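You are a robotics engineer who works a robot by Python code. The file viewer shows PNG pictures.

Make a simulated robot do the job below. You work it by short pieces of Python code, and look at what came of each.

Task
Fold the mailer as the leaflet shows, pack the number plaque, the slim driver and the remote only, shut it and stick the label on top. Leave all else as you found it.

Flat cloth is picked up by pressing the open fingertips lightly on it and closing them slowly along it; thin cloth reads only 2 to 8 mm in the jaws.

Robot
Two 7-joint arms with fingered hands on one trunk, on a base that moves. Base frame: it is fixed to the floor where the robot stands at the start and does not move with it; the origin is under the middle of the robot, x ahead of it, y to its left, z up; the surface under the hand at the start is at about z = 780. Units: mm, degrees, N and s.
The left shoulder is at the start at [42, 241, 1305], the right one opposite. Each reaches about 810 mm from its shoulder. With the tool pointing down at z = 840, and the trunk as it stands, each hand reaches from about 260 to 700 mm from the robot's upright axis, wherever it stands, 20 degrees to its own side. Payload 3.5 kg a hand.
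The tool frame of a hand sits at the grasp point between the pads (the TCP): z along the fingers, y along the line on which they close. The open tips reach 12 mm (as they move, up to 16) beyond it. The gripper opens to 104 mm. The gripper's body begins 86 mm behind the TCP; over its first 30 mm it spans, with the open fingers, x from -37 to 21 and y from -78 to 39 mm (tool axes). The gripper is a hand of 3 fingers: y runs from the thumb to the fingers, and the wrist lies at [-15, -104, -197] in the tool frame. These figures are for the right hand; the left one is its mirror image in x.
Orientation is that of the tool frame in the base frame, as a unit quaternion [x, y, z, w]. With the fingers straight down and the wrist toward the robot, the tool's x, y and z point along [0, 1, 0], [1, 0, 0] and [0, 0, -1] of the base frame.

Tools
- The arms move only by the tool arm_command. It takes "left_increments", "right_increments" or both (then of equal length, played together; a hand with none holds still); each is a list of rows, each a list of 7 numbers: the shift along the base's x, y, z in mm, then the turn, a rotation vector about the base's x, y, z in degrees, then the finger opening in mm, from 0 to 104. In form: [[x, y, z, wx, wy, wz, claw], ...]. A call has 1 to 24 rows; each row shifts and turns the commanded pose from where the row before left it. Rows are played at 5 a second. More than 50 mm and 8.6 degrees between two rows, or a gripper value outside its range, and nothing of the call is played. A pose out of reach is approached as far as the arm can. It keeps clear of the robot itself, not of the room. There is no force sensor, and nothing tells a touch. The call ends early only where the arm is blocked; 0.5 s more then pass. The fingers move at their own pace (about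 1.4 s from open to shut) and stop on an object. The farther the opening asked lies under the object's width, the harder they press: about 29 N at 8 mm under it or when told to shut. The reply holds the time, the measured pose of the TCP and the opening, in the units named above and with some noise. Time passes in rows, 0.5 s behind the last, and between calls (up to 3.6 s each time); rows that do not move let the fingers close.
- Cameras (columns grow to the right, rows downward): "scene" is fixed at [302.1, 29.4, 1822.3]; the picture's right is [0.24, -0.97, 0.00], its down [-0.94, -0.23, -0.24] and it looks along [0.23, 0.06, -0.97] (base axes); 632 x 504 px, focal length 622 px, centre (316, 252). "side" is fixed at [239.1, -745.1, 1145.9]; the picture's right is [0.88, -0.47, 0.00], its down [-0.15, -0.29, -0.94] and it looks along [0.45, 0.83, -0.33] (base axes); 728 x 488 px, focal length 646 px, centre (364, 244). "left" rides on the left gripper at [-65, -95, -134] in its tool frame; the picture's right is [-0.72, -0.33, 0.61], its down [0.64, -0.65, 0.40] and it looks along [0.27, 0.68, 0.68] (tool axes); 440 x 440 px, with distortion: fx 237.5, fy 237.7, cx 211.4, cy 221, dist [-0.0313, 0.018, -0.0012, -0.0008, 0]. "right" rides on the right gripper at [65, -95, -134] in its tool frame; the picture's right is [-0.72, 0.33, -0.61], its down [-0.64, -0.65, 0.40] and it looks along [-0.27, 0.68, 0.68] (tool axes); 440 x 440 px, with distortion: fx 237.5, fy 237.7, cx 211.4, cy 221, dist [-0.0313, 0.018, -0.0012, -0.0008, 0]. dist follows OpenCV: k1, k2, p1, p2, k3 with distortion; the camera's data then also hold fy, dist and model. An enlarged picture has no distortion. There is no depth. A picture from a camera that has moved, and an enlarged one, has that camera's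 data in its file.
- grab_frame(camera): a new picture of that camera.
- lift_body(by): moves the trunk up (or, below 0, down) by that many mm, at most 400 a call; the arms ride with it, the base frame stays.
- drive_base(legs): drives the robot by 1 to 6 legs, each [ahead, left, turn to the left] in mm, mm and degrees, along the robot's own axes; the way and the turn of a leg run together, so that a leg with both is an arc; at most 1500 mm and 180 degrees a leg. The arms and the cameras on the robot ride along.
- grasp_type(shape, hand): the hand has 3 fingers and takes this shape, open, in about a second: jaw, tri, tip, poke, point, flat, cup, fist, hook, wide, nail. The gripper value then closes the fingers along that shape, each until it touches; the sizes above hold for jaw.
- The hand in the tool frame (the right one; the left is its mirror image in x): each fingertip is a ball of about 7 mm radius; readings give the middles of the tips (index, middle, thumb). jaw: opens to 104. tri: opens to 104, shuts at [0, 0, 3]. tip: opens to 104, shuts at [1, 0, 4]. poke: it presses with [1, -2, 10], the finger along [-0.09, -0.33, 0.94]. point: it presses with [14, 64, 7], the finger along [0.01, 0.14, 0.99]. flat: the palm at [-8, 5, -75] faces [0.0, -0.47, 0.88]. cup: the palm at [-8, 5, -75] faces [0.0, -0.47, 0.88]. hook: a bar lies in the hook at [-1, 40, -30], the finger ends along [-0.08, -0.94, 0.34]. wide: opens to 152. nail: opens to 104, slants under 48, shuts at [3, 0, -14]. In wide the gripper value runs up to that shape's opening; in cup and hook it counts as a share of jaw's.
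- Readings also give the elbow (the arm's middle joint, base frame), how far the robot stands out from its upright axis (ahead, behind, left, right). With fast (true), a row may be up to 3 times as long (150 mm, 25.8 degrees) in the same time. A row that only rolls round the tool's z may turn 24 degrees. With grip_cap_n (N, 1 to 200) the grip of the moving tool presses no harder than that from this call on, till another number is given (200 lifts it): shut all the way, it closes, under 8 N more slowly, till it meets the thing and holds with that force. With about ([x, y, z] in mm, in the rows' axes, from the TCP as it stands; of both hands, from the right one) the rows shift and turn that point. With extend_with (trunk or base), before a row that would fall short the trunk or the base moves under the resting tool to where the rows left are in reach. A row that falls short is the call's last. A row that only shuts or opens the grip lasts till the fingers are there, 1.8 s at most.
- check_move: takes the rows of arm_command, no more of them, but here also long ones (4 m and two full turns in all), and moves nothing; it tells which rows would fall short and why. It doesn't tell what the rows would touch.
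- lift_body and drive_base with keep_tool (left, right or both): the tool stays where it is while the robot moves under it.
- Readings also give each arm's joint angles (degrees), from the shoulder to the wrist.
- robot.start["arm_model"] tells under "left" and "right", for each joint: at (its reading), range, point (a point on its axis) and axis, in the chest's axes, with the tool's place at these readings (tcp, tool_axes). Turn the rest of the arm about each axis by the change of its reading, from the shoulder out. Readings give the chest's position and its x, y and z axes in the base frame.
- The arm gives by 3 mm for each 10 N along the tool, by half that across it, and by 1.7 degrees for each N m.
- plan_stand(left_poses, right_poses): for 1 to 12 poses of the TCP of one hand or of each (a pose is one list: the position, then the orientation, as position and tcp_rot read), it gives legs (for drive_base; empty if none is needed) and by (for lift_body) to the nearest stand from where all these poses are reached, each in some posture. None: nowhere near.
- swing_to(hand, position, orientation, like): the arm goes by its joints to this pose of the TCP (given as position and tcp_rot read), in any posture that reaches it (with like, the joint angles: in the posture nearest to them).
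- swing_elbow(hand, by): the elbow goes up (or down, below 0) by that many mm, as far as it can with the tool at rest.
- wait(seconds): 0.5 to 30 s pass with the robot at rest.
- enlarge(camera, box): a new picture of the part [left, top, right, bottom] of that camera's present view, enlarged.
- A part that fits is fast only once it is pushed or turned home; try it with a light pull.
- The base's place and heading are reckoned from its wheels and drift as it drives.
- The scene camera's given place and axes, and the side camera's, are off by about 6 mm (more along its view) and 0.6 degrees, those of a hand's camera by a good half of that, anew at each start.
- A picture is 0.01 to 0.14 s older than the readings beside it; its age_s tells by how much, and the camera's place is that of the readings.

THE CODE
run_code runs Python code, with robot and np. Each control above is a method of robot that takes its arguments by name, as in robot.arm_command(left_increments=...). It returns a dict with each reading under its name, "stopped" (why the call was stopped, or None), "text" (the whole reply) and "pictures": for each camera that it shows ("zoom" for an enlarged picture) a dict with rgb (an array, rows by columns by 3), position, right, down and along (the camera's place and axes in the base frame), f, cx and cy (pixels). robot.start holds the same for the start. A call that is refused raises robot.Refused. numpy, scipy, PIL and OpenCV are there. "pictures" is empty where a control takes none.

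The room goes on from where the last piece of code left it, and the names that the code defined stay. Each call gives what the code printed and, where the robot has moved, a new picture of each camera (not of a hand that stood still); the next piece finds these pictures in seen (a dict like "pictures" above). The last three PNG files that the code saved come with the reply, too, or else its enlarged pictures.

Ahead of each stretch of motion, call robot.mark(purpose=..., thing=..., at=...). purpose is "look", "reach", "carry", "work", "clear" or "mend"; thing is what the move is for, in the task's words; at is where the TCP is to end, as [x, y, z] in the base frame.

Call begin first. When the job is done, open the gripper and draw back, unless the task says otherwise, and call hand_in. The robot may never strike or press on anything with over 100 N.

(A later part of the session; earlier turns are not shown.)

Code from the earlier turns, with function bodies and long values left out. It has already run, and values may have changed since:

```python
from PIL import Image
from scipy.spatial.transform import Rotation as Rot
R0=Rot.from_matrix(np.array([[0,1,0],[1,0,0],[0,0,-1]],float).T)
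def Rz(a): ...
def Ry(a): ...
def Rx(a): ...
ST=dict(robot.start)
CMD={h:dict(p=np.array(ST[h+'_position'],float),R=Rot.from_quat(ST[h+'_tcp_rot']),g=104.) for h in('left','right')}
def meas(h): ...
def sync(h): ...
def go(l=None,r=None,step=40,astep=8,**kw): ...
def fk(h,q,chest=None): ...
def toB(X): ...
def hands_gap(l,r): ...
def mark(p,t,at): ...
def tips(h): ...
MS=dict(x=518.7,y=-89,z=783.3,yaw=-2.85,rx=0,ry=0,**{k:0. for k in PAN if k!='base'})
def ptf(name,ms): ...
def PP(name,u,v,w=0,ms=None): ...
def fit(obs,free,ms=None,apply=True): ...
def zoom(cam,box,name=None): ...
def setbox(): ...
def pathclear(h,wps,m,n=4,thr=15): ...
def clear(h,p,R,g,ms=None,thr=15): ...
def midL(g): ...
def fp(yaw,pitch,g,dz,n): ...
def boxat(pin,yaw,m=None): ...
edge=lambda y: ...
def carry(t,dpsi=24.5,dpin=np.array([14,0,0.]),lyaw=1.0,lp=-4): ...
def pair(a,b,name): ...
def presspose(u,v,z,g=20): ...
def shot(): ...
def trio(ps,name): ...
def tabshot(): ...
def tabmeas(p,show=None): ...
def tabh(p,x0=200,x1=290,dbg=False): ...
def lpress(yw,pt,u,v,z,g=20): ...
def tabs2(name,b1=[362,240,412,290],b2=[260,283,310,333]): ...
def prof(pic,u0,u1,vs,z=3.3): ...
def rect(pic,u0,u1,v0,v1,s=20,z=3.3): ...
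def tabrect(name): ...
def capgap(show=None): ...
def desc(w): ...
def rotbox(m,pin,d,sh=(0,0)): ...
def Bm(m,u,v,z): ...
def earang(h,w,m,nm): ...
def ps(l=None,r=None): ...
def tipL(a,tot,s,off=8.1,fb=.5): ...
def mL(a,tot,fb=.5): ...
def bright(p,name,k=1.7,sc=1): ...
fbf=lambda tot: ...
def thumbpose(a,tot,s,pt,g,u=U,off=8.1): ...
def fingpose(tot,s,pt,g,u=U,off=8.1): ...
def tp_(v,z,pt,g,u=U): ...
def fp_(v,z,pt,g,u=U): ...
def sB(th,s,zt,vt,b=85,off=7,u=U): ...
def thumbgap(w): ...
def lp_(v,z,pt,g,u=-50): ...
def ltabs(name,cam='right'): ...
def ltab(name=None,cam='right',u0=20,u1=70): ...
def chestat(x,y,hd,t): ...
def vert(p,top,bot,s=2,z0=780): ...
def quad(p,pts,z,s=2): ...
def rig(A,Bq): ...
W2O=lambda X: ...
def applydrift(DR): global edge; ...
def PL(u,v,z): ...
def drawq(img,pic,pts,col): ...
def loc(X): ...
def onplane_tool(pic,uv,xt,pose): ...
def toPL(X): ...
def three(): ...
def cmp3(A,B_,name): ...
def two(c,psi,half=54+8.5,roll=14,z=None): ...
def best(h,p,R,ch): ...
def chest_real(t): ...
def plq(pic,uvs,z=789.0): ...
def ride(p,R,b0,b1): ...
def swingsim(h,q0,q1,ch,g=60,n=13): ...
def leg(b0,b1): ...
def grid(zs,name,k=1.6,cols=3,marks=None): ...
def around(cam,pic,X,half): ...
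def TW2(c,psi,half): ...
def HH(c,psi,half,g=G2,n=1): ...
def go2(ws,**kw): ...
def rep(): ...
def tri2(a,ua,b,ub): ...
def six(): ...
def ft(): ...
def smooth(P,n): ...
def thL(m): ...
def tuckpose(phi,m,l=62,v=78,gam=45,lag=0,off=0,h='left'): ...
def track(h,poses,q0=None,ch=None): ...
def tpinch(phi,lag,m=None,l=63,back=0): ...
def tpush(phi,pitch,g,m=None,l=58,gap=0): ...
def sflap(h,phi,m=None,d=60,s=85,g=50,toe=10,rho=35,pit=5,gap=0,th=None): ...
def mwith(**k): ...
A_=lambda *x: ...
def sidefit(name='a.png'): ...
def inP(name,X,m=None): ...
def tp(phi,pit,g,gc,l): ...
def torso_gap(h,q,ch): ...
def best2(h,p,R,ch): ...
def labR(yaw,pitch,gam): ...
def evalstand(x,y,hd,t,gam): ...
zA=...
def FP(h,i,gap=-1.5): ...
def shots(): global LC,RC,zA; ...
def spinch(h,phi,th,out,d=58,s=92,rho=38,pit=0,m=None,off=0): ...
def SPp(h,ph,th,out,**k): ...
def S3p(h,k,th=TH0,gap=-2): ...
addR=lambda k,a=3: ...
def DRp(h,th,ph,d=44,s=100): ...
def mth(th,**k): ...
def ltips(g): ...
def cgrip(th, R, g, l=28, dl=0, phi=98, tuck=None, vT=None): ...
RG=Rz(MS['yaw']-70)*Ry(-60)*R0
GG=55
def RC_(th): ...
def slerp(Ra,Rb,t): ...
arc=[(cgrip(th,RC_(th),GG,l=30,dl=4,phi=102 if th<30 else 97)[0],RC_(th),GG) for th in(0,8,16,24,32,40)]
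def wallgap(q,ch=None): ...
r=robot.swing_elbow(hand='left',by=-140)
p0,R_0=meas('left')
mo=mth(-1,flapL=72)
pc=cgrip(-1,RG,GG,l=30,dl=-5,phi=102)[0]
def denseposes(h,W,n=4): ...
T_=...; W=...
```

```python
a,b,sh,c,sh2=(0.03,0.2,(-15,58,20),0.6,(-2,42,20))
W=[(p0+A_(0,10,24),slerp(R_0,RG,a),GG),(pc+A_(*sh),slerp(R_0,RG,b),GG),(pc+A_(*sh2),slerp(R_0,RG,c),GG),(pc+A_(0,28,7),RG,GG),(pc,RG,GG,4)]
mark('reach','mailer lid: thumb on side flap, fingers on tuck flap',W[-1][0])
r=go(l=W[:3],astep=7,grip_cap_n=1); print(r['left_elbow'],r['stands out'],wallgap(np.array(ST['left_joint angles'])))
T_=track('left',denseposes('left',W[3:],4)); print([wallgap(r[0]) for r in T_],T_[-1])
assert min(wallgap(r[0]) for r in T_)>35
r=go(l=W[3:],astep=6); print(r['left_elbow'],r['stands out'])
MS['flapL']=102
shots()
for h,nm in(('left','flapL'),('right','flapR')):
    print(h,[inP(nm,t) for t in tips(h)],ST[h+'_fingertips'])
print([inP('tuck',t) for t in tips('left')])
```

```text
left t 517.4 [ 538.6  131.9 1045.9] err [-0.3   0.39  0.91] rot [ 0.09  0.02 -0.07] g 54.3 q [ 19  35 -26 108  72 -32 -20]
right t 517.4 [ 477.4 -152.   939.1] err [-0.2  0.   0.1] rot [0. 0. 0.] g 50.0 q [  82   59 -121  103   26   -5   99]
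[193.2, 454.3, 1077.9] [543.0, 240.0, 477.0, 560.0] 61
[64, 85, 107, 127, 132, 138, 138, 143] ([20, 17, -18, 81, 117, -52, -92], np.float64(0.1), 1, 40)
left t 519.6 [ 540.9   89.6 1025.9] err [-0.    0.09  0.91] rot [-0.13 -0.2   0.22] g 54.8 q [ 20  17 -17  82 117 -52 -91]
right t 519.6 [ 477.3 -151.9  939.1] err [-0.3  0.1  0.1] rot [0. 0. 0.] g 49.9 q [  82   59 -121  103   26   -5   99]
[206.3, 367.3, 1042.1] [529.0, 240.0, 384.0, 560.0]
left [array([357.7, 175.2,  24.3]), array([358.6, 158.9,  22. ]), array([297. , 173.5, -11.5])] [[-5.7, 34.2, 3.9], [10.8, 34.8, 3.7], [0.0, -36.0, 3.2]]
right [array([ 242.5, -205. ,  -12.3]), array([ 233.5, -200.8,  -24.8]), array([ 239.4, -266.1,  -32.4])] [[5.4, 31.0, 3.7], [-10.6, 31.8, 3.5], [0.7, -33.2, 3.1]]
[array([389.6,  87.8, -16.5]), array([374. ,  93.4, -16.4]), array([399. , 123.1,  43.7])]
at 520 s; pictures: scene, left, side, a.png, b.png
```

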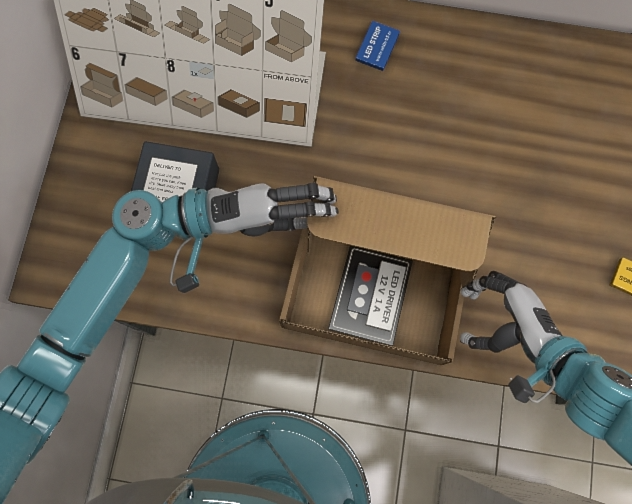

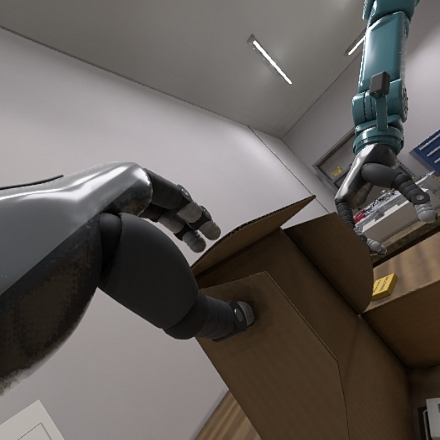

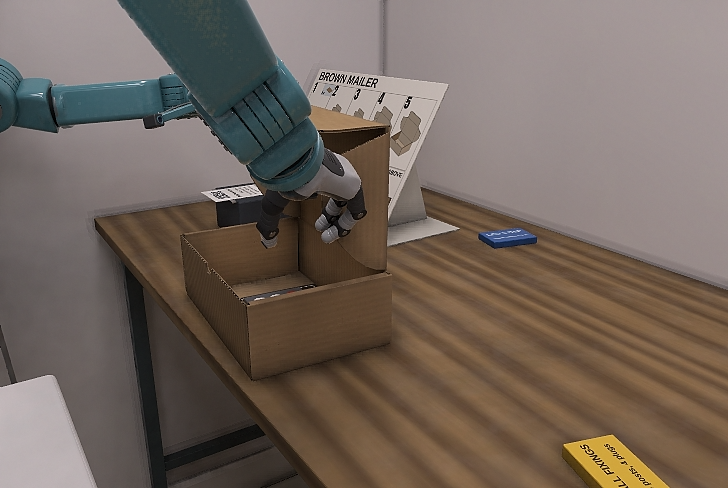

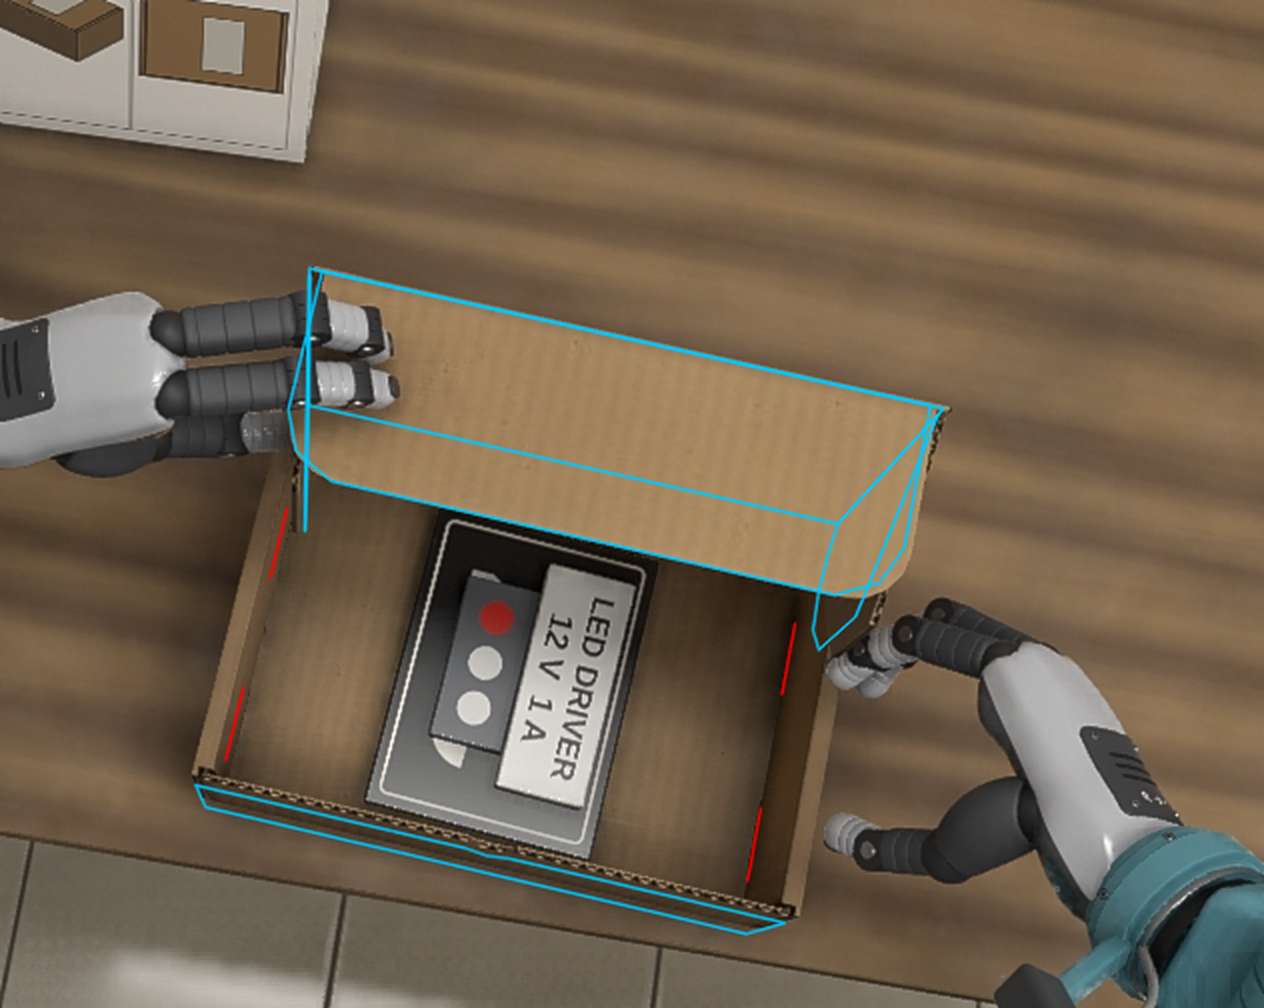

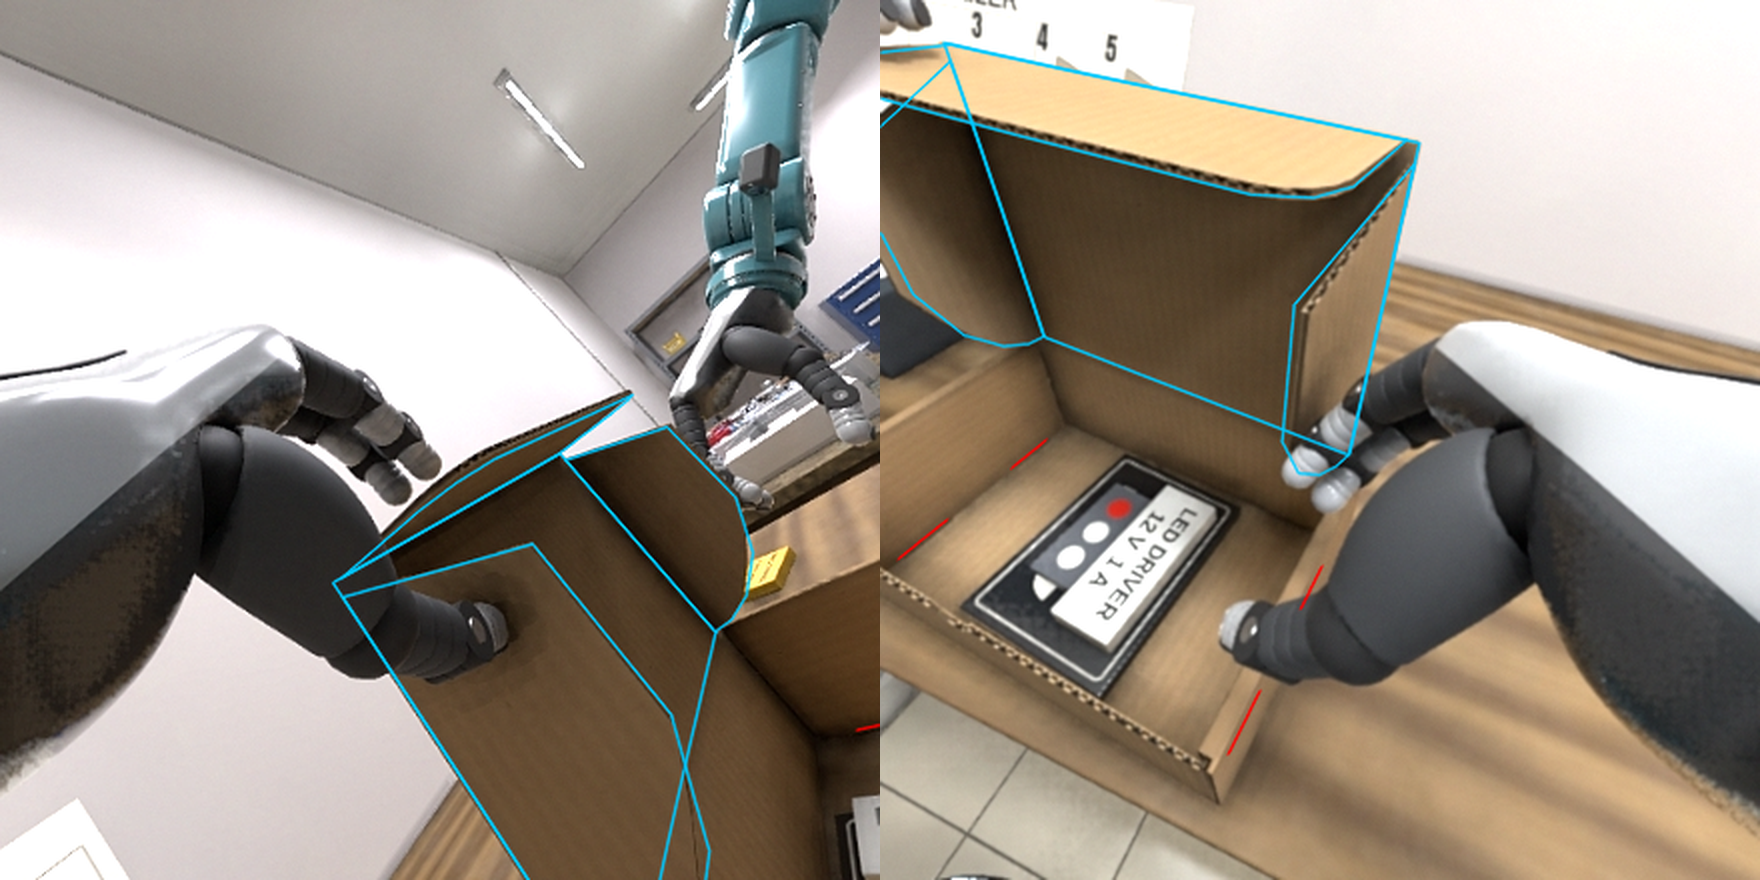

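```python
def LA(th,dl=6.5,phi=102,l=30): return (cgrip(th,RC_(max(th,0)),GG,l=l,dl=dl,phi=phi)[0],RC_(max(th,0)),GG)
def RA(th,s,d,ph,n=1): return (*sflap('right',ph,d=d,s=s,g=50,toe=6,th=th),50,n)
L_=[LA(-1,dl=0),LA(0,dl=5),LA(4),LA(8),LA(12)]
R_=[RA(-1,76,73,98),RA(0,82,67,100),RA(4,86,64,101),RA(8,88,62,101),RA(12,90,61,102)]
print([np.round(w[0]) for w in L_],[np.round(w[0]) for w in R_])
mark('work','mailer lid',L_[-1][0])
r=go(l=L_,r=R_,grip_cap_n=1)
MS['lid']=12+90-MS['back']; MS['tuck']=100; MS['flapR']=101
shots()
for h,nm in(('left','flapL'),('right','flapR')):
    print(h,[inP(nm,t) for t in tips(h)],ST[h+'_fingertips'])
print([inP('tuck',t) for t in tips('left')])
```

```text
[array([ 541.,   90., 1020.]), array([ 538.,   89., 1015.]), array([ 528.,   89., 1010.]), array([ 517.,   88., 1006.]), array([ 507.,   88., 1001.])] [array([ 486., -151.,  945.]), array([ 491., -150.,  949.]), array([ 488., -149.,  949.]), array([ 484., -149.,  946.]), array([ 479., -149.,  943.])]
left t 521.1 [ 507.    87.9 1002.2] err [-0.25  0.03  1.16] rot [ 0.05 -0.25  0.46] g 55.8 q [  13   14  -14   84  118  -55 -104]
right t 521.1 [ 479.3 -149.1  944.2] err [ 0.13 -0.52  1.65] rot [ 0.21 -0.07  0.02] g 50.7 q [  68   63 -104  106   18  -11  100]
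left [array([347.9, 174.8,  25.6]), array([348.1, 158.7,  24.8]), array([287.5, 179.4, -12.4])] [[-5.7, 34.2, 3.9], [10.3, 36.2, 4.5], [-0.1, -37.1, 2.9]]
right [array([ 265.6, -182.8,   -8.7]), array([ 257. , -181.3,  -22.8]), array([ 272.8, -245. ,  -29.6])] [[5.9, 32.6, 4.6], [-10.6, 31.8, 3.5], [0.7, -33.2, 3.1]]
[array([388.5,  86.5, -11.8]), array([373.1,  90.7,  -9.3]), array([411.1, 122.8,  45.5])]
at 521 s; pictures: scene, right, left, side, a.png, b.png
```

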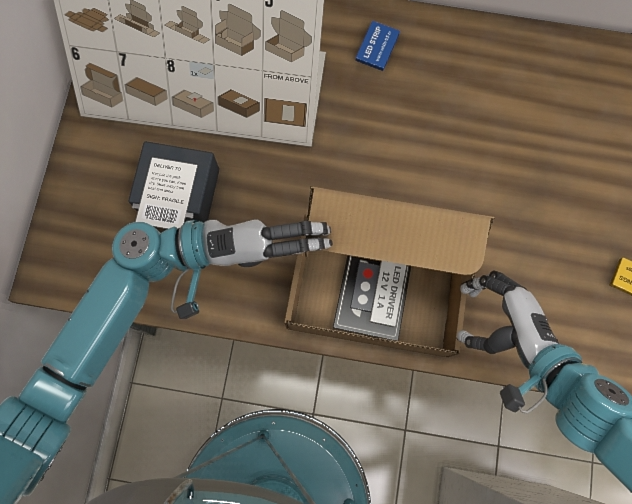

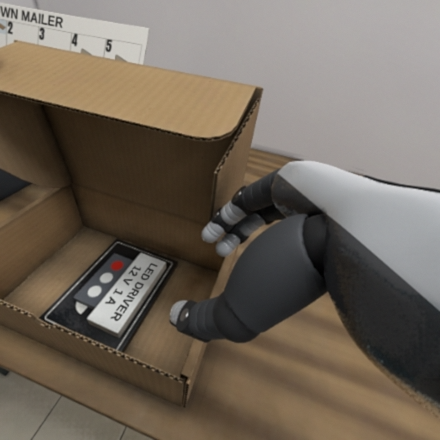

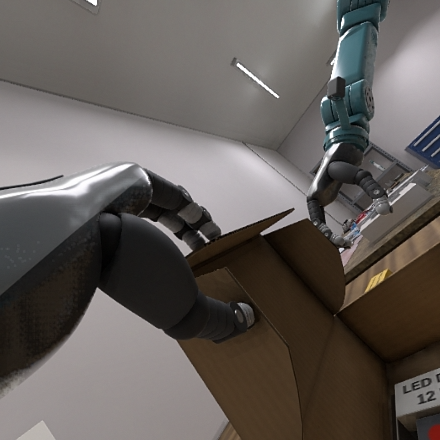

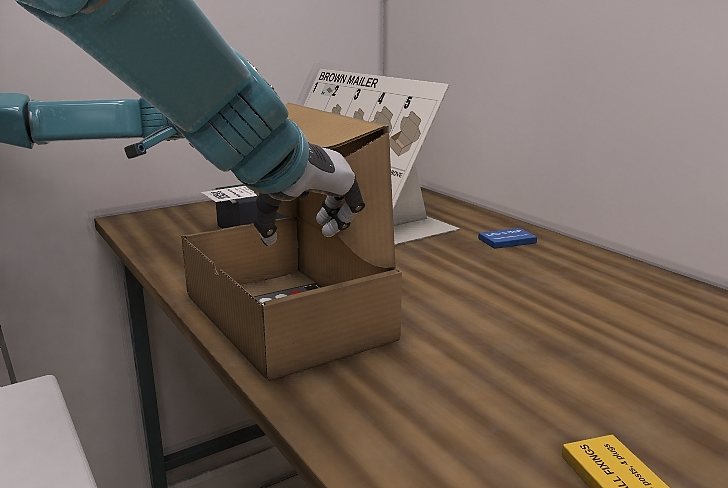

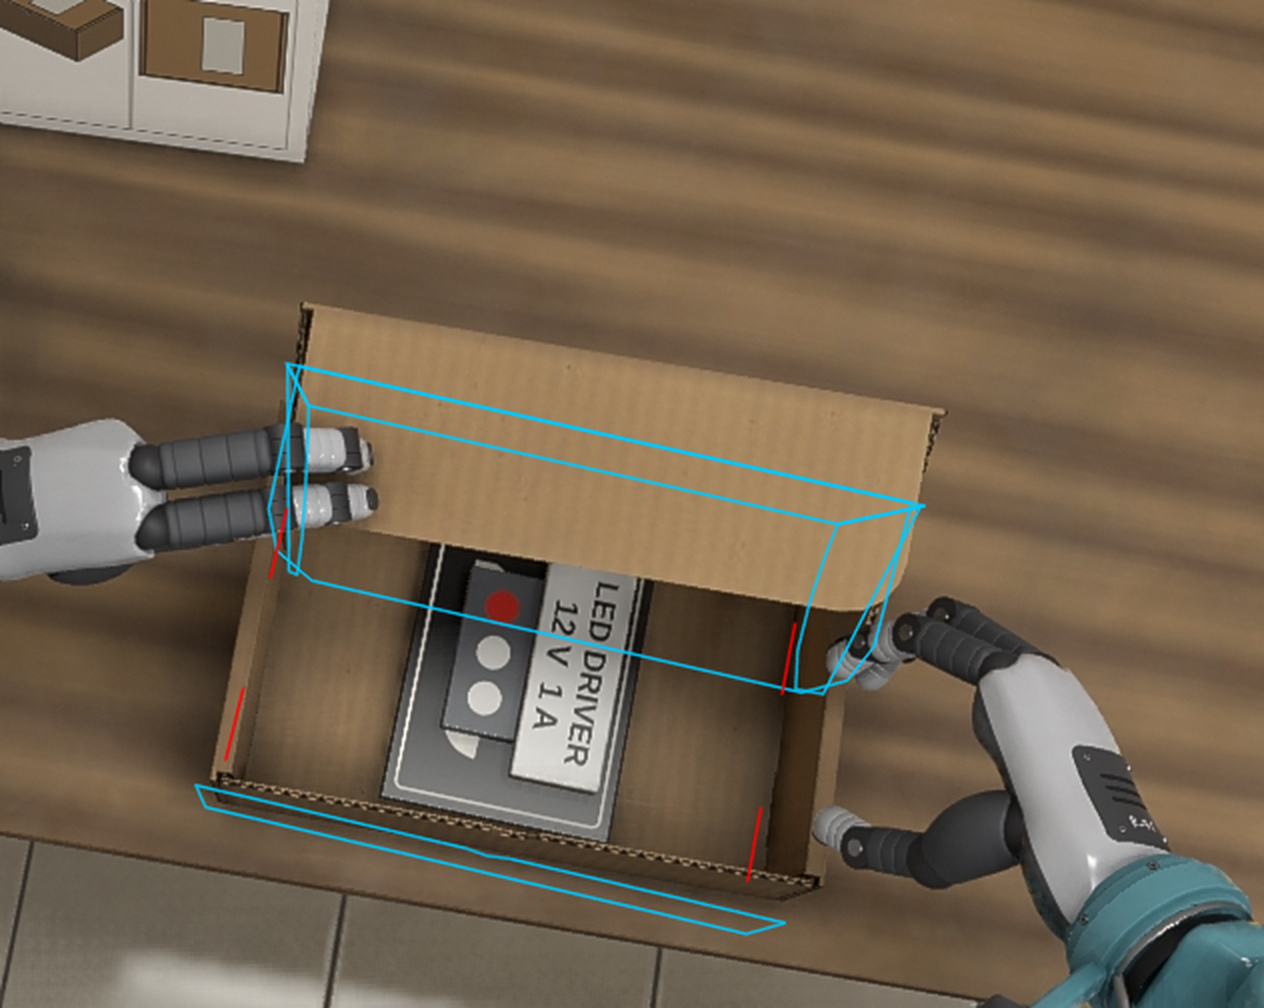

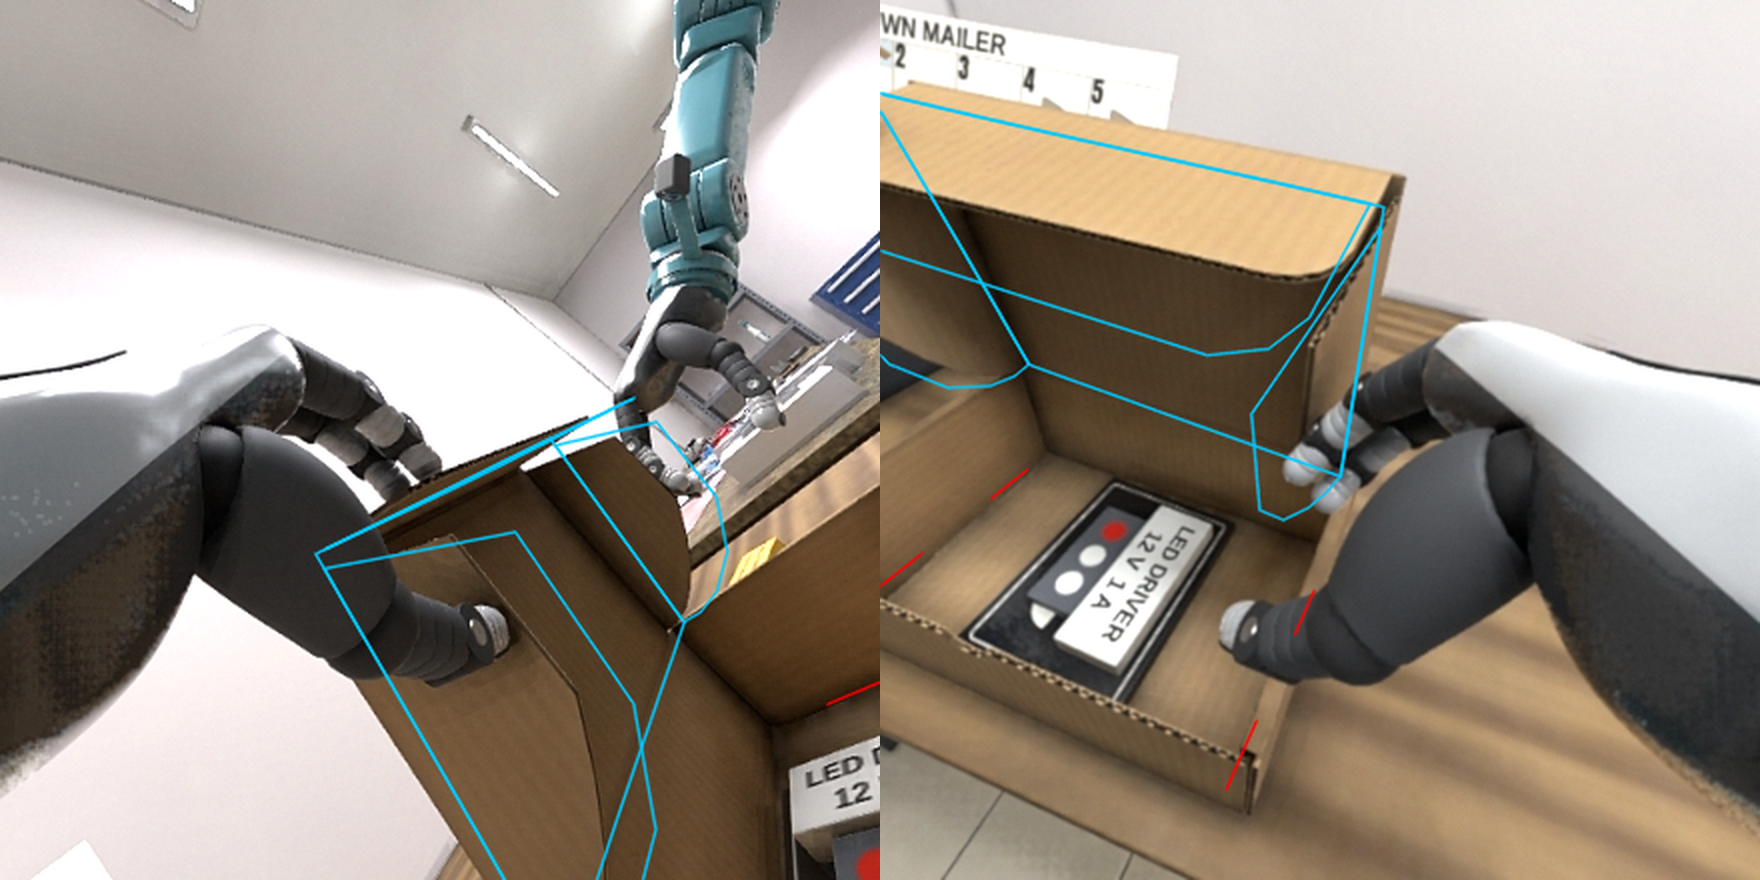

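```python
zs=zoom('side',[170,90,470,390]); zr=zoom('right',[0,20,400,420]); zl=zoom('left',[160,170,430,440])
Image.fromarray(np.clip(zs['rgb']*1.4,0,255).astype('uint8')).resize((1456,976),Image.LANCZOS).save('a.png')
I=Image.new('RGB',(1760,880))
for i,P in enumerate((zl,zr)): I.paste(Image.fromarray(np.clip(P['rgb']*(2.2,1.5)[i],0,255).astype('uint8')).resize((880,880),Image.LANCZOS),(880*i,0))
I.save('b.png')
```

```text
at 521 s; pictures: a.png, b.png
```

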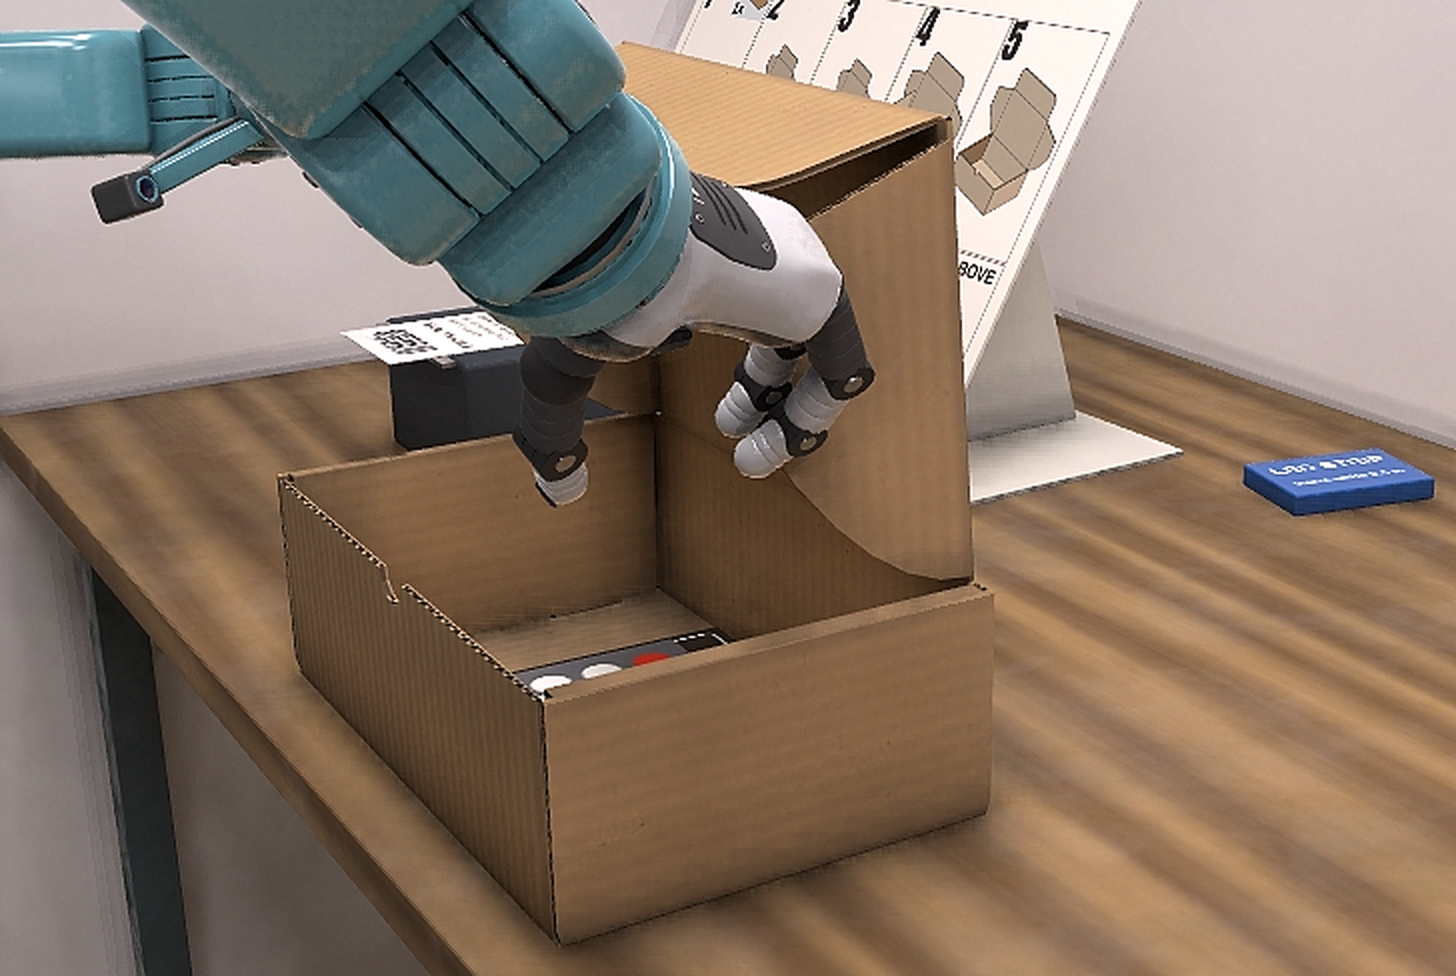

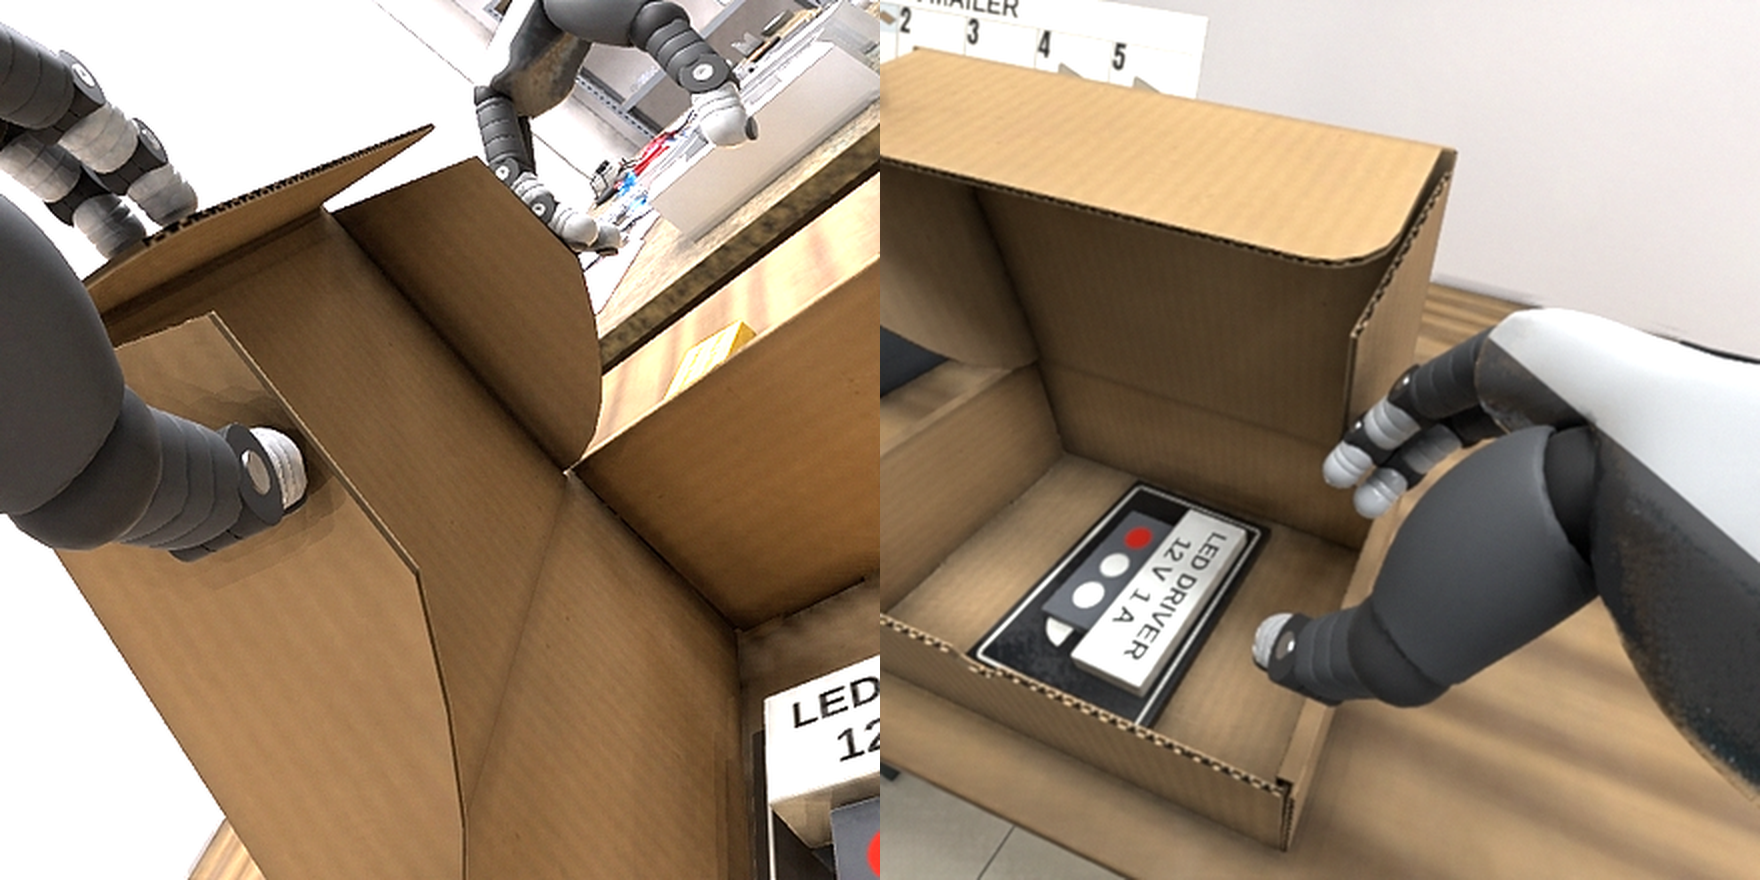

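```python
def o_(pic,X,Y,pt,off=0): return (pic,((X-off)/2,Y/2),pt)
oh=[o_(zr,1452,150,('lid',344,-122.5),880),o_(zr,912,47,('lid',344,122.5),880),o_(zr,1350,335,('flapR',309,-200.7),880),o_(zr,1035,360,('lid',175.5,122.5),880),o_(zr,1284,783,('front',-174.7,-131),880),o_(zr,975,668,('front',-164.7,0),880),
o_(zl,325,203,('lid',344,-122.5)),o_(zl,475,156,('flapR',309,-200.7)),o_(zl,214,312,('flapL',309,200.7)),o_(zl,420,572,('flapL',248,201)),o_(zl,568,470,('lid',175.5,-122.5)),o_(zl,433,127,('tuck',423.3,-95.5))]
osd=[o_(zs,948,120,('lid',344,-122.5)),o_(zs,622,42,('lid',344,122.5)),o_(zs,970,580,('lid',175.5,-122.5)),o_(zs,545,698,('front',-174.7,-131)),o_(zs,283,477,('front',-174.7,131)),o_(zs,396,600,('front',-164.7,0))]
osc=[o_(zA,303,304,('lid',344,122.5)),o_(zA,943,412,('lid',344,-122.5)),o_(zA,220,775,('front',-174.7,131)),o_(zA,818,882,('front',-174.7,-131))]
m=fit(oh,['x','y','yaw','lid','flapL','flapR','tuck','back'],apply=False)
fit(osd,['x','y','yaw','lid','back'],apply=False); fit(osc,['x','y','yaw','lid'],apply=False)
m=fit(oh+osd+osc,['x','y','yaw','lid','flapL','flapR','tuck','back'],apply=False); print(thL(m))
for h,nm in(('left','flapL'),('right','flapR')):
    print(h,[inP(nm,t,m) for t in tips(h)],clear(h,*meas(h),CMD[h]['g'],m))
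print([inP('tuck',t,m) for t in tips('left')])
```

```text
{'x': 507.7, 'y': -22.3, 'yaw': 4.5, 'lid': 0.5, 'flapL': 92.9, 'flapR': 97.6, 'tuck': 101.0, 'back': 92.9} res mm [0.23 1.85 1.17 2.23 2.42 2.6  1.72 1.03 0.81 1.07 2.21 0.42]
{'x': 509.1, 'y': -24.2, 'yaw': 4.2, 'lid': 1.3, 'back': 92.7} res mm [0.3  0.58 0.2  0.45 0.42 0.89]
{'x': 509.2, 'y': -25.1, 'yaw': 4.0, 'lid': 8.6} res mm [0.24 0.57 0.73 1.39]
{'x': 508.5, 'y': -23.3, 'yaw': 4.4, 'lid': 0.3, 'flapL': 92.4, 'flapR': 98.4, 'tuck': 100.9, 'back': 93.2} res mm [1.5  1.54 1.18 3.05 2.28 4.46 1.19 0.8  0.69 1.01 1.95 0.75 0.58 0.83
 1.37 0.81 1.59 0.76 2.89 1.79 2.05 2.73]
3.436029122540006
left [array([339.1, 193.2,  29.6]), array([341.6, 177.5,  27.1]), array([277.4, 192.7,  -6.5])] flapL/t3-_5 tuck/m3-_4 tuck/i3-_2 tuck/m2-10 flapL/t2-11 tuck/i2-12
right [array([ 256.3, -207.3,   -5.9]), array([ 247.6, -206. ,  -19.9]), array([ 253.7, -271.7,  -20.1])] flapR/i3-_0 flapR/i2-3 flapR/m3-11
[array([413.1,  89.9,  -8.3]), array([397.3,  93.2,  -7.8]), array([425.7, 126.1,  52.1])]
at 521 s; pictures: none, as the robot has not moved
```

```python
MS.update(m); MS['flapL']=95; setbox(); TH0=thL(MS)
def rtips(g): return np.array([[6,7+g/2,4],[-11,7+g/2,4],[0.5,-7.5-g/2,3.3]])
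def bgrip(th,R,g,s=145,gap=0,phi=101,vT=None,m=None):
    # nearest finger tip behind the lid at s; thumb holds the right flap at phi
    mm=dict(m or MS); mm['lid']=th+90-mm['back']; mm['flapR']=phi
    Rl,tl=ptf('lid',mm); T=R.apply(rtips(g)); n=Rl.apply([0,0,1]); j=int(np.argmax(T[:2]@n)); v=-80
    for _ in range(5):
        p=PP('lid',175+s,v,-10-gap,mm)-T[j]
        if vT is None:
            Rf_,tf=ptf('flapR',mm); w=Rf_.inv().apply(p+T[2]-tf)[2]; v-=(w+10.5)
        else: v+=vT-toB(p+T[2])[1]
    return p,R,j,v
CH=(np.array(ST['chest position']),Rot.from_matrix(np.array(ST['chest axes']).T))
for yaw in(30,40,50):
  for pit in(10,20,30):
    for roll in(15,30,45):
      for g in(75,):
        R=Rz(MS['yaw']+yaw)*Rx(roll)*Ry(-pit)*R0
        p0,_,j,v=bgrip(TH0,R,g,s=150); mm=mth(TH0,flapR=101); t0=inP('flapR',p0+R.apply(rtips(g)[2]),mm)
        print(yaw,pit,roll,g,round(v),j,(round(t0[0]-175),round(-t0[1]-122.5)),best2('right',p0,R,CH),clear('right',p0,R,g,mm,9))
```

```text
30 10 15 75 -75 0 (139, 66) (52, 52, 187, 45) lid/i3-_1 flapR/t3-0 tuck/t2-0 tuck/t3+2 lid/i2-5 lid/m3-7 tuck/i2+8
30 10 30 75 -78 0 (139, 68) (57, 63, 230, 70) lid/i3-_1 flapR/t3-0 tuck/t2-4 tuck/t3+5 lid/m3-6 lid/i2-7
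30 10 45 75 -81 0 (140, 70) (46, 49, 187, 45) lid/i3-_1 flapR/t3-1 lid/m3-4 tuck/t2+8 tuck/t3+8 lid/i2-9
30 20 15 75 -80 0 (124, 65) (49, 49, 183, 45) lid/i3-_1 flapR/t3-0 lid/i2-2 tuck/i2-5 flapR/t2-6 tuck/i3+6 tuck/t2+7
30 20 30 75 -86 0 (126, 69) (58, 58, 231, 70) lid/i3-_1 flapR/t3-0 lid/i2-4 lid/m3-6 tuck/i2+8 tuck/i3+9
30 20 45 75 -92 0 (130, 72) (52, 56, 183, 45) lid/i3-_1 flapR/t3-0 lid/m3-4 lid/i2-6
30 30 15 75 -87 0 (110, 62) (48, 48, 230, 95) lid/i3-_1 lid/i2-_1 flapR/t3-0 tuck/i2-1 tuck/i3+4 lid/m2-6 lid/m3-7
30 30 30 75 -96 0 (114, 68) (56, 56, 177, 45) lid/i3-_1 flapR/t3-0 lid/i2-1 tuck/i2+4 lid/m3-6 tuck/i3+6 lid/m2-8
30 30 45 75 -104 0 (120, 72) (56, 57, 176, 45) lid/i3-_1 flapR/t3-1 lid/i2-3 lid/m3-4 tuck/i2+6 flapR/i2+7 flapR/i3+9
40 10 15 75 -64 0 (138, 56) (59, 61, 229, 70) lid/i3-_1 tuck/t2-_1 flapR/t3-_0 tuck/t3+1 lid/i2-5 tuck/i2+8 tuck/i3+9
40 10 30 75 -67 0 (139, 59) (47, 53, 222, 70) lid/i3-_1 flapR/t3-_0 tuck/t2+3 tuck/t3+4 lid/i2-8 lid/m3-8
40 10 45 75 -69 0 (140, 62) (33, 38, 209, 70) lid/i3-_1 flapR/t3-0 lid/m3-6 tuck/t3+7 tuck/t2+7
40 20 15 75 -70 0 (124, 57) (58, 58, 230, 70) lid/i3-_1 flapR/t3-_0 lid/i2-3 flapR/t2-5 tuck/t2+6 tuck/i2+6 tuck/i3+7
40 20 30 75 -75 0 (126, 62) (52, 55, 185, 45) lid/i3-_1 flapR/t3-0 lid/i2-6 flapR/t2-8 lid/m3-8
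40 20 45 75 -79 0 (130, 66) (41, 49, 183, 45) lid/i3-_1 flapR/t3-0 lid/m3-6 lid/i2-8
40 30 15 75 -77 0 (110, 55) (57, 57, 178, 45) lid/i3-_1 flapR/t3-0 lid/i2-0 tuck/i2-3 tuck/i3+5 flapR/t2-7
40 30 30 75 -84 0 (113, 62) (54, 56, 179, 45) lid/i3-_1 flapR/t3-0 lid/i2-3 tuck/i2+6 tuck/i3+8 lid/m3-8
40 30 45 75 -91 0 (120, 68) (47, 54, 178, 45) lid/i3-_1 flapR/t3-0 lid/i2-5 lid/m3-6 tuck/i2+9
50 10 15 75 -56 0 (138, 45) (50, 59, 222, 70) lid/i3-_1 flapR/t3-_0 tuck/t2+1 tuck/t3+3 flapR/t2-5 lid/i2-5 tuck/i2+9
50 10 30 75 -58 0 (138, 48) (35, 47, 210, 70) lid/i3-_1 flapR/t3-_0 tuck/t2+4 flapR/t2-5 tuck/t3+6 lid/i2-9
50 10 45 75 -60 0 (139, 52) (9, 19, 172, 20) lid/i3-_1 flapR/t3-_0 flapR/t2-6 tuck/t2+8 lid/m3-8 tuck/t3+9
50 20 15 75 -61 0 (123, 47) (52, 54, 224, 70) lid/i3-_1 flapR/t3-_0 lid/i2-3 flapR/t2-4 tuck/i2+7 tuck/i3+7 tuck/t2+8
50 20 30 75 -65 0 (125, 53) (41, 46, 185, 45) lid/i3-_1 flapR/t3-0 flapR/t2-6 lid/i2-7
50 20 45 75 -68 0 (129, 58) (26, 28, 160, 20) lid/i3-_1 flapR/t3-0 lid/m3-8 flapR/t2-9
50 30 15 75 -68 0 (109, 46) (52, 55, 180, 45) lid/i3-_1 flapR/t3-0 lid/i2-1 tuck/i2-4 tuck/i3+5 flapR/t2-7
50 30 30 75 -74 0 (113, 55) (44, 53, 180, 45) lid/i3-_1 flapR/t3-0 lid/i2-5 tuck/i2+8 tuck/i3+9
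50 30 45 75 -79 0 (119, 62) (34, 35, 147, 20) lid/i3-_1 flapR/t3-0 lid/i2-7 lid/m3-8
at 521 s; pictures: none, as the robot has not moved
```

```python
RB=Rz(MS['yaw']+42)*Rx(28)*Ry(-22)*R0; GB=72
def rotv(a): return Rz(MS['yaw'])*Ry(-a)*Rz(-MS['yaw'])
pB,_,j,v=bgrip(TH0,RB,GB,s=150,gap=3,phi=101); print(pB,v,inP('flapR',pB+RB.apply(rtips(GB)[2]),mth(TH0,flapR=101)))
p0,R_0=CMD['right']['p'],CMD['right']['R']; bb=Rz(MS['yaw']).apply
WB=[(p0+bb([-6,-36,14]),slerp(R_0,RB,0.1),60),(pB+bb([-45,-62,5]),slerp(R_0,RB,0.5),GB),(pB+bb([-8,-58,26]),slerp(R_0,RB,0.85),GB),(pB+bb([9,-46,20]),RB,GB),(pB+bb([5,-28,4]),RB,GB),(pB,RB,GB,4)]
mo=mth(TH0,flapR=72)
for w in WB: print([np.round(toB(w[0]+w[1].apply(t))) for t in rtips(w[2])])
pathclear('right',WB[:5],mo,n=4,thr=7)
def RA2(th,s=150,phi=101,gap=0): 
    R=rotv(min(th,32)-TH0)*RB; return (bgrip(th,R,GB,s=s,gap=gap,phi=phi)[0],R,GB)
RL0=CMD['left']['R']
def LA2(th,l=45,phi=101,dl=3):
    R=rotv(0.7*(min(th,36)-TH0))*RL0; return (cgrip(th,R,GG,l=l,dl=dl,phi=phi,tuck=101)[0],R,GG)
ths=(TH0,10,16,22,28,34)
T_=track('right',[(w[0],w[1]) for w in WB+[RA2(t) for t in ths]]); 
for r in T_: print(r)
print('left now',CMD['left']['p'],LA2(TH0,l=53,phi=95)[0])
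T_=track('left',[LA2(t)[:2] for t in ths])
for t,r in zip(ths,T_):
    w=LA2(t); mm=mth(t,flapL=101,flapR=101,tuck=101); w2=RA2(t)
    print(round(t),r,wallgap(r[0]),np.round(w[0]),inP('flapL',w[0]+w[1].apply(ltips(GG)[2]),mm),clear('left',*w,mm,7),'|',clear('right',*w2,mm,7),hands_gap(w,w2))
```

```text
[ 572.41 -122.06 1006.91] -76.08855164810078 [ 298.4 -176.7  -10.5]
[array([  -9., -150.,  180.]), array([  -7., -164.,  171.]), array([ -82., -158.,  170.])]
[array([  50., -148.,  241.]), array([  55., -161.,  232.]), array([ -30., -174.,  220.])]
[array([  82., -137.,  265.]), array([  91., -149.,  257.]), array([  11., -178.,  238.])]
[array([  96., -122.,  261.]), array([ 106., -133.,  253.]), array([  30., -168.,  230.])]
[array([  92., -104.,  245.]), array([ 102., -115.,  237.]), array([  26., -150.,  214.])]
[array([ 87., -76., 241.]), array([ 97., -87., 233.]), array([  21., -122.,  210.])]
   [ -40. -132.  166.] flapR/i1-_9 flapR/m2+_8 flapR/i2-_8 flapR/m3+_7 flapR/i3+5
   [ -42. -141.  170.] flapR/i2-_8 flapR/i3+_3 flapR/m3-_2 flapR/m2-_2 flapR/i1-_1
   [ -43. -150.  173.] flapR/i2-_5 flapR/i3-_4 flapR/m3-4 flapR/m2-7
   [ -45. -159.  177.] flapR/i2-2 flapR/i3-3
   [ -31. -160.  190.] flapR/i3-_6 flapR/i2-4
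   [ -17. -162.  204.] flapR/i3-_2
   [  -3. -164.  218.] flapR/i3-2
   [  11. -165.  232.] flapR/i3-6
   [  20. -164.  237.] flapR/i3-7
   [  62. -136.  235.] flapR/t3-6
   [  61. -131.  231.] flapR/t3-1
([79, 66, -116, 104, 22, -1, 95], np.float64(0.1), 12, 31)
([100, 56, -135, 91, 21, 19, 100], np.float64(0.1), 10, 12)
([98, 48, -133, 75, 18, 35, 100], np.float64(0.1), 8, 14)
([94, 42, -131, 67, 18, 41, 97], np.float64(0.1), 9, 16)
([92, 42, -129, 69, 19, 38, 95], np.float64(0.0), 3, 18)
([92, 41, -128, 73, 20, 32, 94], np.float64(0.0), 5, 19)
([92, 42, -128, 74, 20, 32, 93], np.float64(0.1), 1, 19)
([87, 48, -121, 81, 21, 27, 82], np.float64(0.0), 12, 26)
([80, 52, -113, 86, 22, 25, 71], np.float64(0.0), 11, 34)
([71, 56, -105, 89, 24, 24, 59], np.float64(0.0), 12, 42)
([62, 57, -97, 91, 27, 25, 47], np.float64(0.0), 12, 50)
([55, 58, -92, 92, 29, 27, 39], np.float64(0.0), 8, 52)
left now [ 507.25   87.87 1001.04] [ 506.84   90.48 1002.59]
3 ([15, 14, -15, 82, 118, -56, -103], np.float64(0.2), 2, 37) 154 [ 515.   85. 1005.] [281.3 183.9 -10.5] tuck/m3-_4 tuck/i3-_2 flapL/t3-1 | lid/i3-_1 flapR/t3-0 lid/i2-5 (163, 3, 0)
10 ([12, 13, -14, 83, 118, -58, -110], np.float64(0.0), 7, 36) 157 [499.  84. 996.] [281.9 186.1 -10.5] tuck/m3-_4 tuck/i3-_1 flapL/t3-1 | lid/i3-_1 flapR/t3-0 lid/i2-5 (162, 3, 0)
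16 ([9, 12, -13, 83, 119, -60, -116], np.float64(0.0), 6, 35) 159 [485.  82. 987.] [282.6 188.  -10.5] tuck/m3-_4 tuck/i3-_0 flapL/t3-1 | lid/i3-_1 flapR/t3-0 lid/i2-5 (162, 3, 0)
22 ([7, 11, -12, 83, 119, -62, -123], np.float64(0.0), 7, 34) 163 [473.  81. 976.] [283.2 189.9 -10.5] tuck/m3-_4 tuck/i3-0 flapL/t3-1 | lid/i3-_1 flapR/t3-0 lid/i2-5 (162, 3, 0)
28 ([6, 10, -11, 81, 120, -65, -130], np.float64(0.0), 7, 33) 167 [461.  80. 964.] [284.  191.8 -10.5] tuck/m3-_4 tuck/i3-1 flapL/t3-1 | lid/i3-_1 flapR/t3-0 lid/i2-5 (161, 3, 0)
34 ([5, 9, -10, 78, 120, -68, -137], np.float64(0.0), 7, 32) 171 [451.  78. 951.] [284.8 193.6 -10.5] tuck/m3-_4 flapL/t3-1 tuck/i3-1 | lid/i3-_1 flapR/t3-0 lid/i2-6 (161, 3, 0)
at 521 s; pictures: none, as the robot has not moved
```

```python
WB=[(p0+bb([-7,-42,12]),slerp(R_0,RB,0.1),60),(pB+bb([-48,-69,3]),slerp(R_0,RB,0.5),GB),(pB+bb([-8,-60,26]),slerp(R_0,RB,0.85),GB),(pB+bb([9,-46,20]),RB,GB),(pB+bb([5,-28,4]),RB,GB),(pB,RB,GB,4)]
pathclear('right',WB[:5],mo,n=4,thr=4)
mark('reach','mailer lid: fingers behind the lid, thumb on side flap',pB)
r=go(r=WB,grip_cap_n=1); print(r['right_elbow'],r['stands out'])
MS['flapR']=101
shots()
for h,nm in(('left','flapL'),('right','flapR')):
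    print(h,[inP(nm,t) for t in tips(h)],ST[h+'_fingertips'])
print([inP('tuck',t) for t in tips('left')],[inP('lid',t) for t in tips('right')])
```

```text
[ -41. -133.  166.] flapR/i2+_8 flapR/m2-_8 flapR/i1-_8 flapR/m3-_7 flapR/i3+4
   [ -42. -144.  169.] flapR/i2-_7 flapR/i3+_5 flapR/m3-0 flapR/m2-1 flapR/i1-2
   [ -44. -154.  172.] flapR/i2-_1 flapR/i3-_0
   [ -32. -167.  188.] flapR/i3-_0
   [ -19. -168.  202.] flapR/i3-4
   [  61. -131.  231.] flapR/t3-1
left t 524.0 [ 507.1   88.1 1002. ] err [-0.15  0.23  0.96] rot [ 0.03 -0.19  0.55] g 54.3 q [  13   15  -14   85  118  -55 -103]
right t 524.0 [ 572.8 -121.9 1008. ] err [0.39 0.16 1.09] rot [-0.1   0.26  0.25] g 70.9 q [  91   42 -126   74   15   32   97]
[294.3, -380.3, 1286.9] [611.0, 240.0, 373.0, 500.0]
left [array([337. , 194.1,  25.5]), array([341.2, 178.2,  23. ]), array([278.2, 191.5,  -8.7])] [[-5.5, 32.2, 4.2], [10.8, 35.4, 3.5], [0.4, -35.6, 3.6]]
right [array([ 326.8, -118.8,   48.3]), array([ 318.1, -106.2,   38.8]), array([ 299.1, -176.3,  -11.1])] [[6.8, 42.8, 3.3], [-11.2, 43.3, 3.0], [-0.1, -44.1, 3.4]]
[array([413.2,  90.9,  -6.2]), array([397.1,  94.7,  -7.3]), array([424.7, 125.2,  51.5])] [array([326.8, -75.8, -12.8]), array([318.1, -87.5, -23.4]), array([ 299.1, -123.1,   54.9])]
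at 524 s; pictures: scene, right, side, a.png, b.png
```

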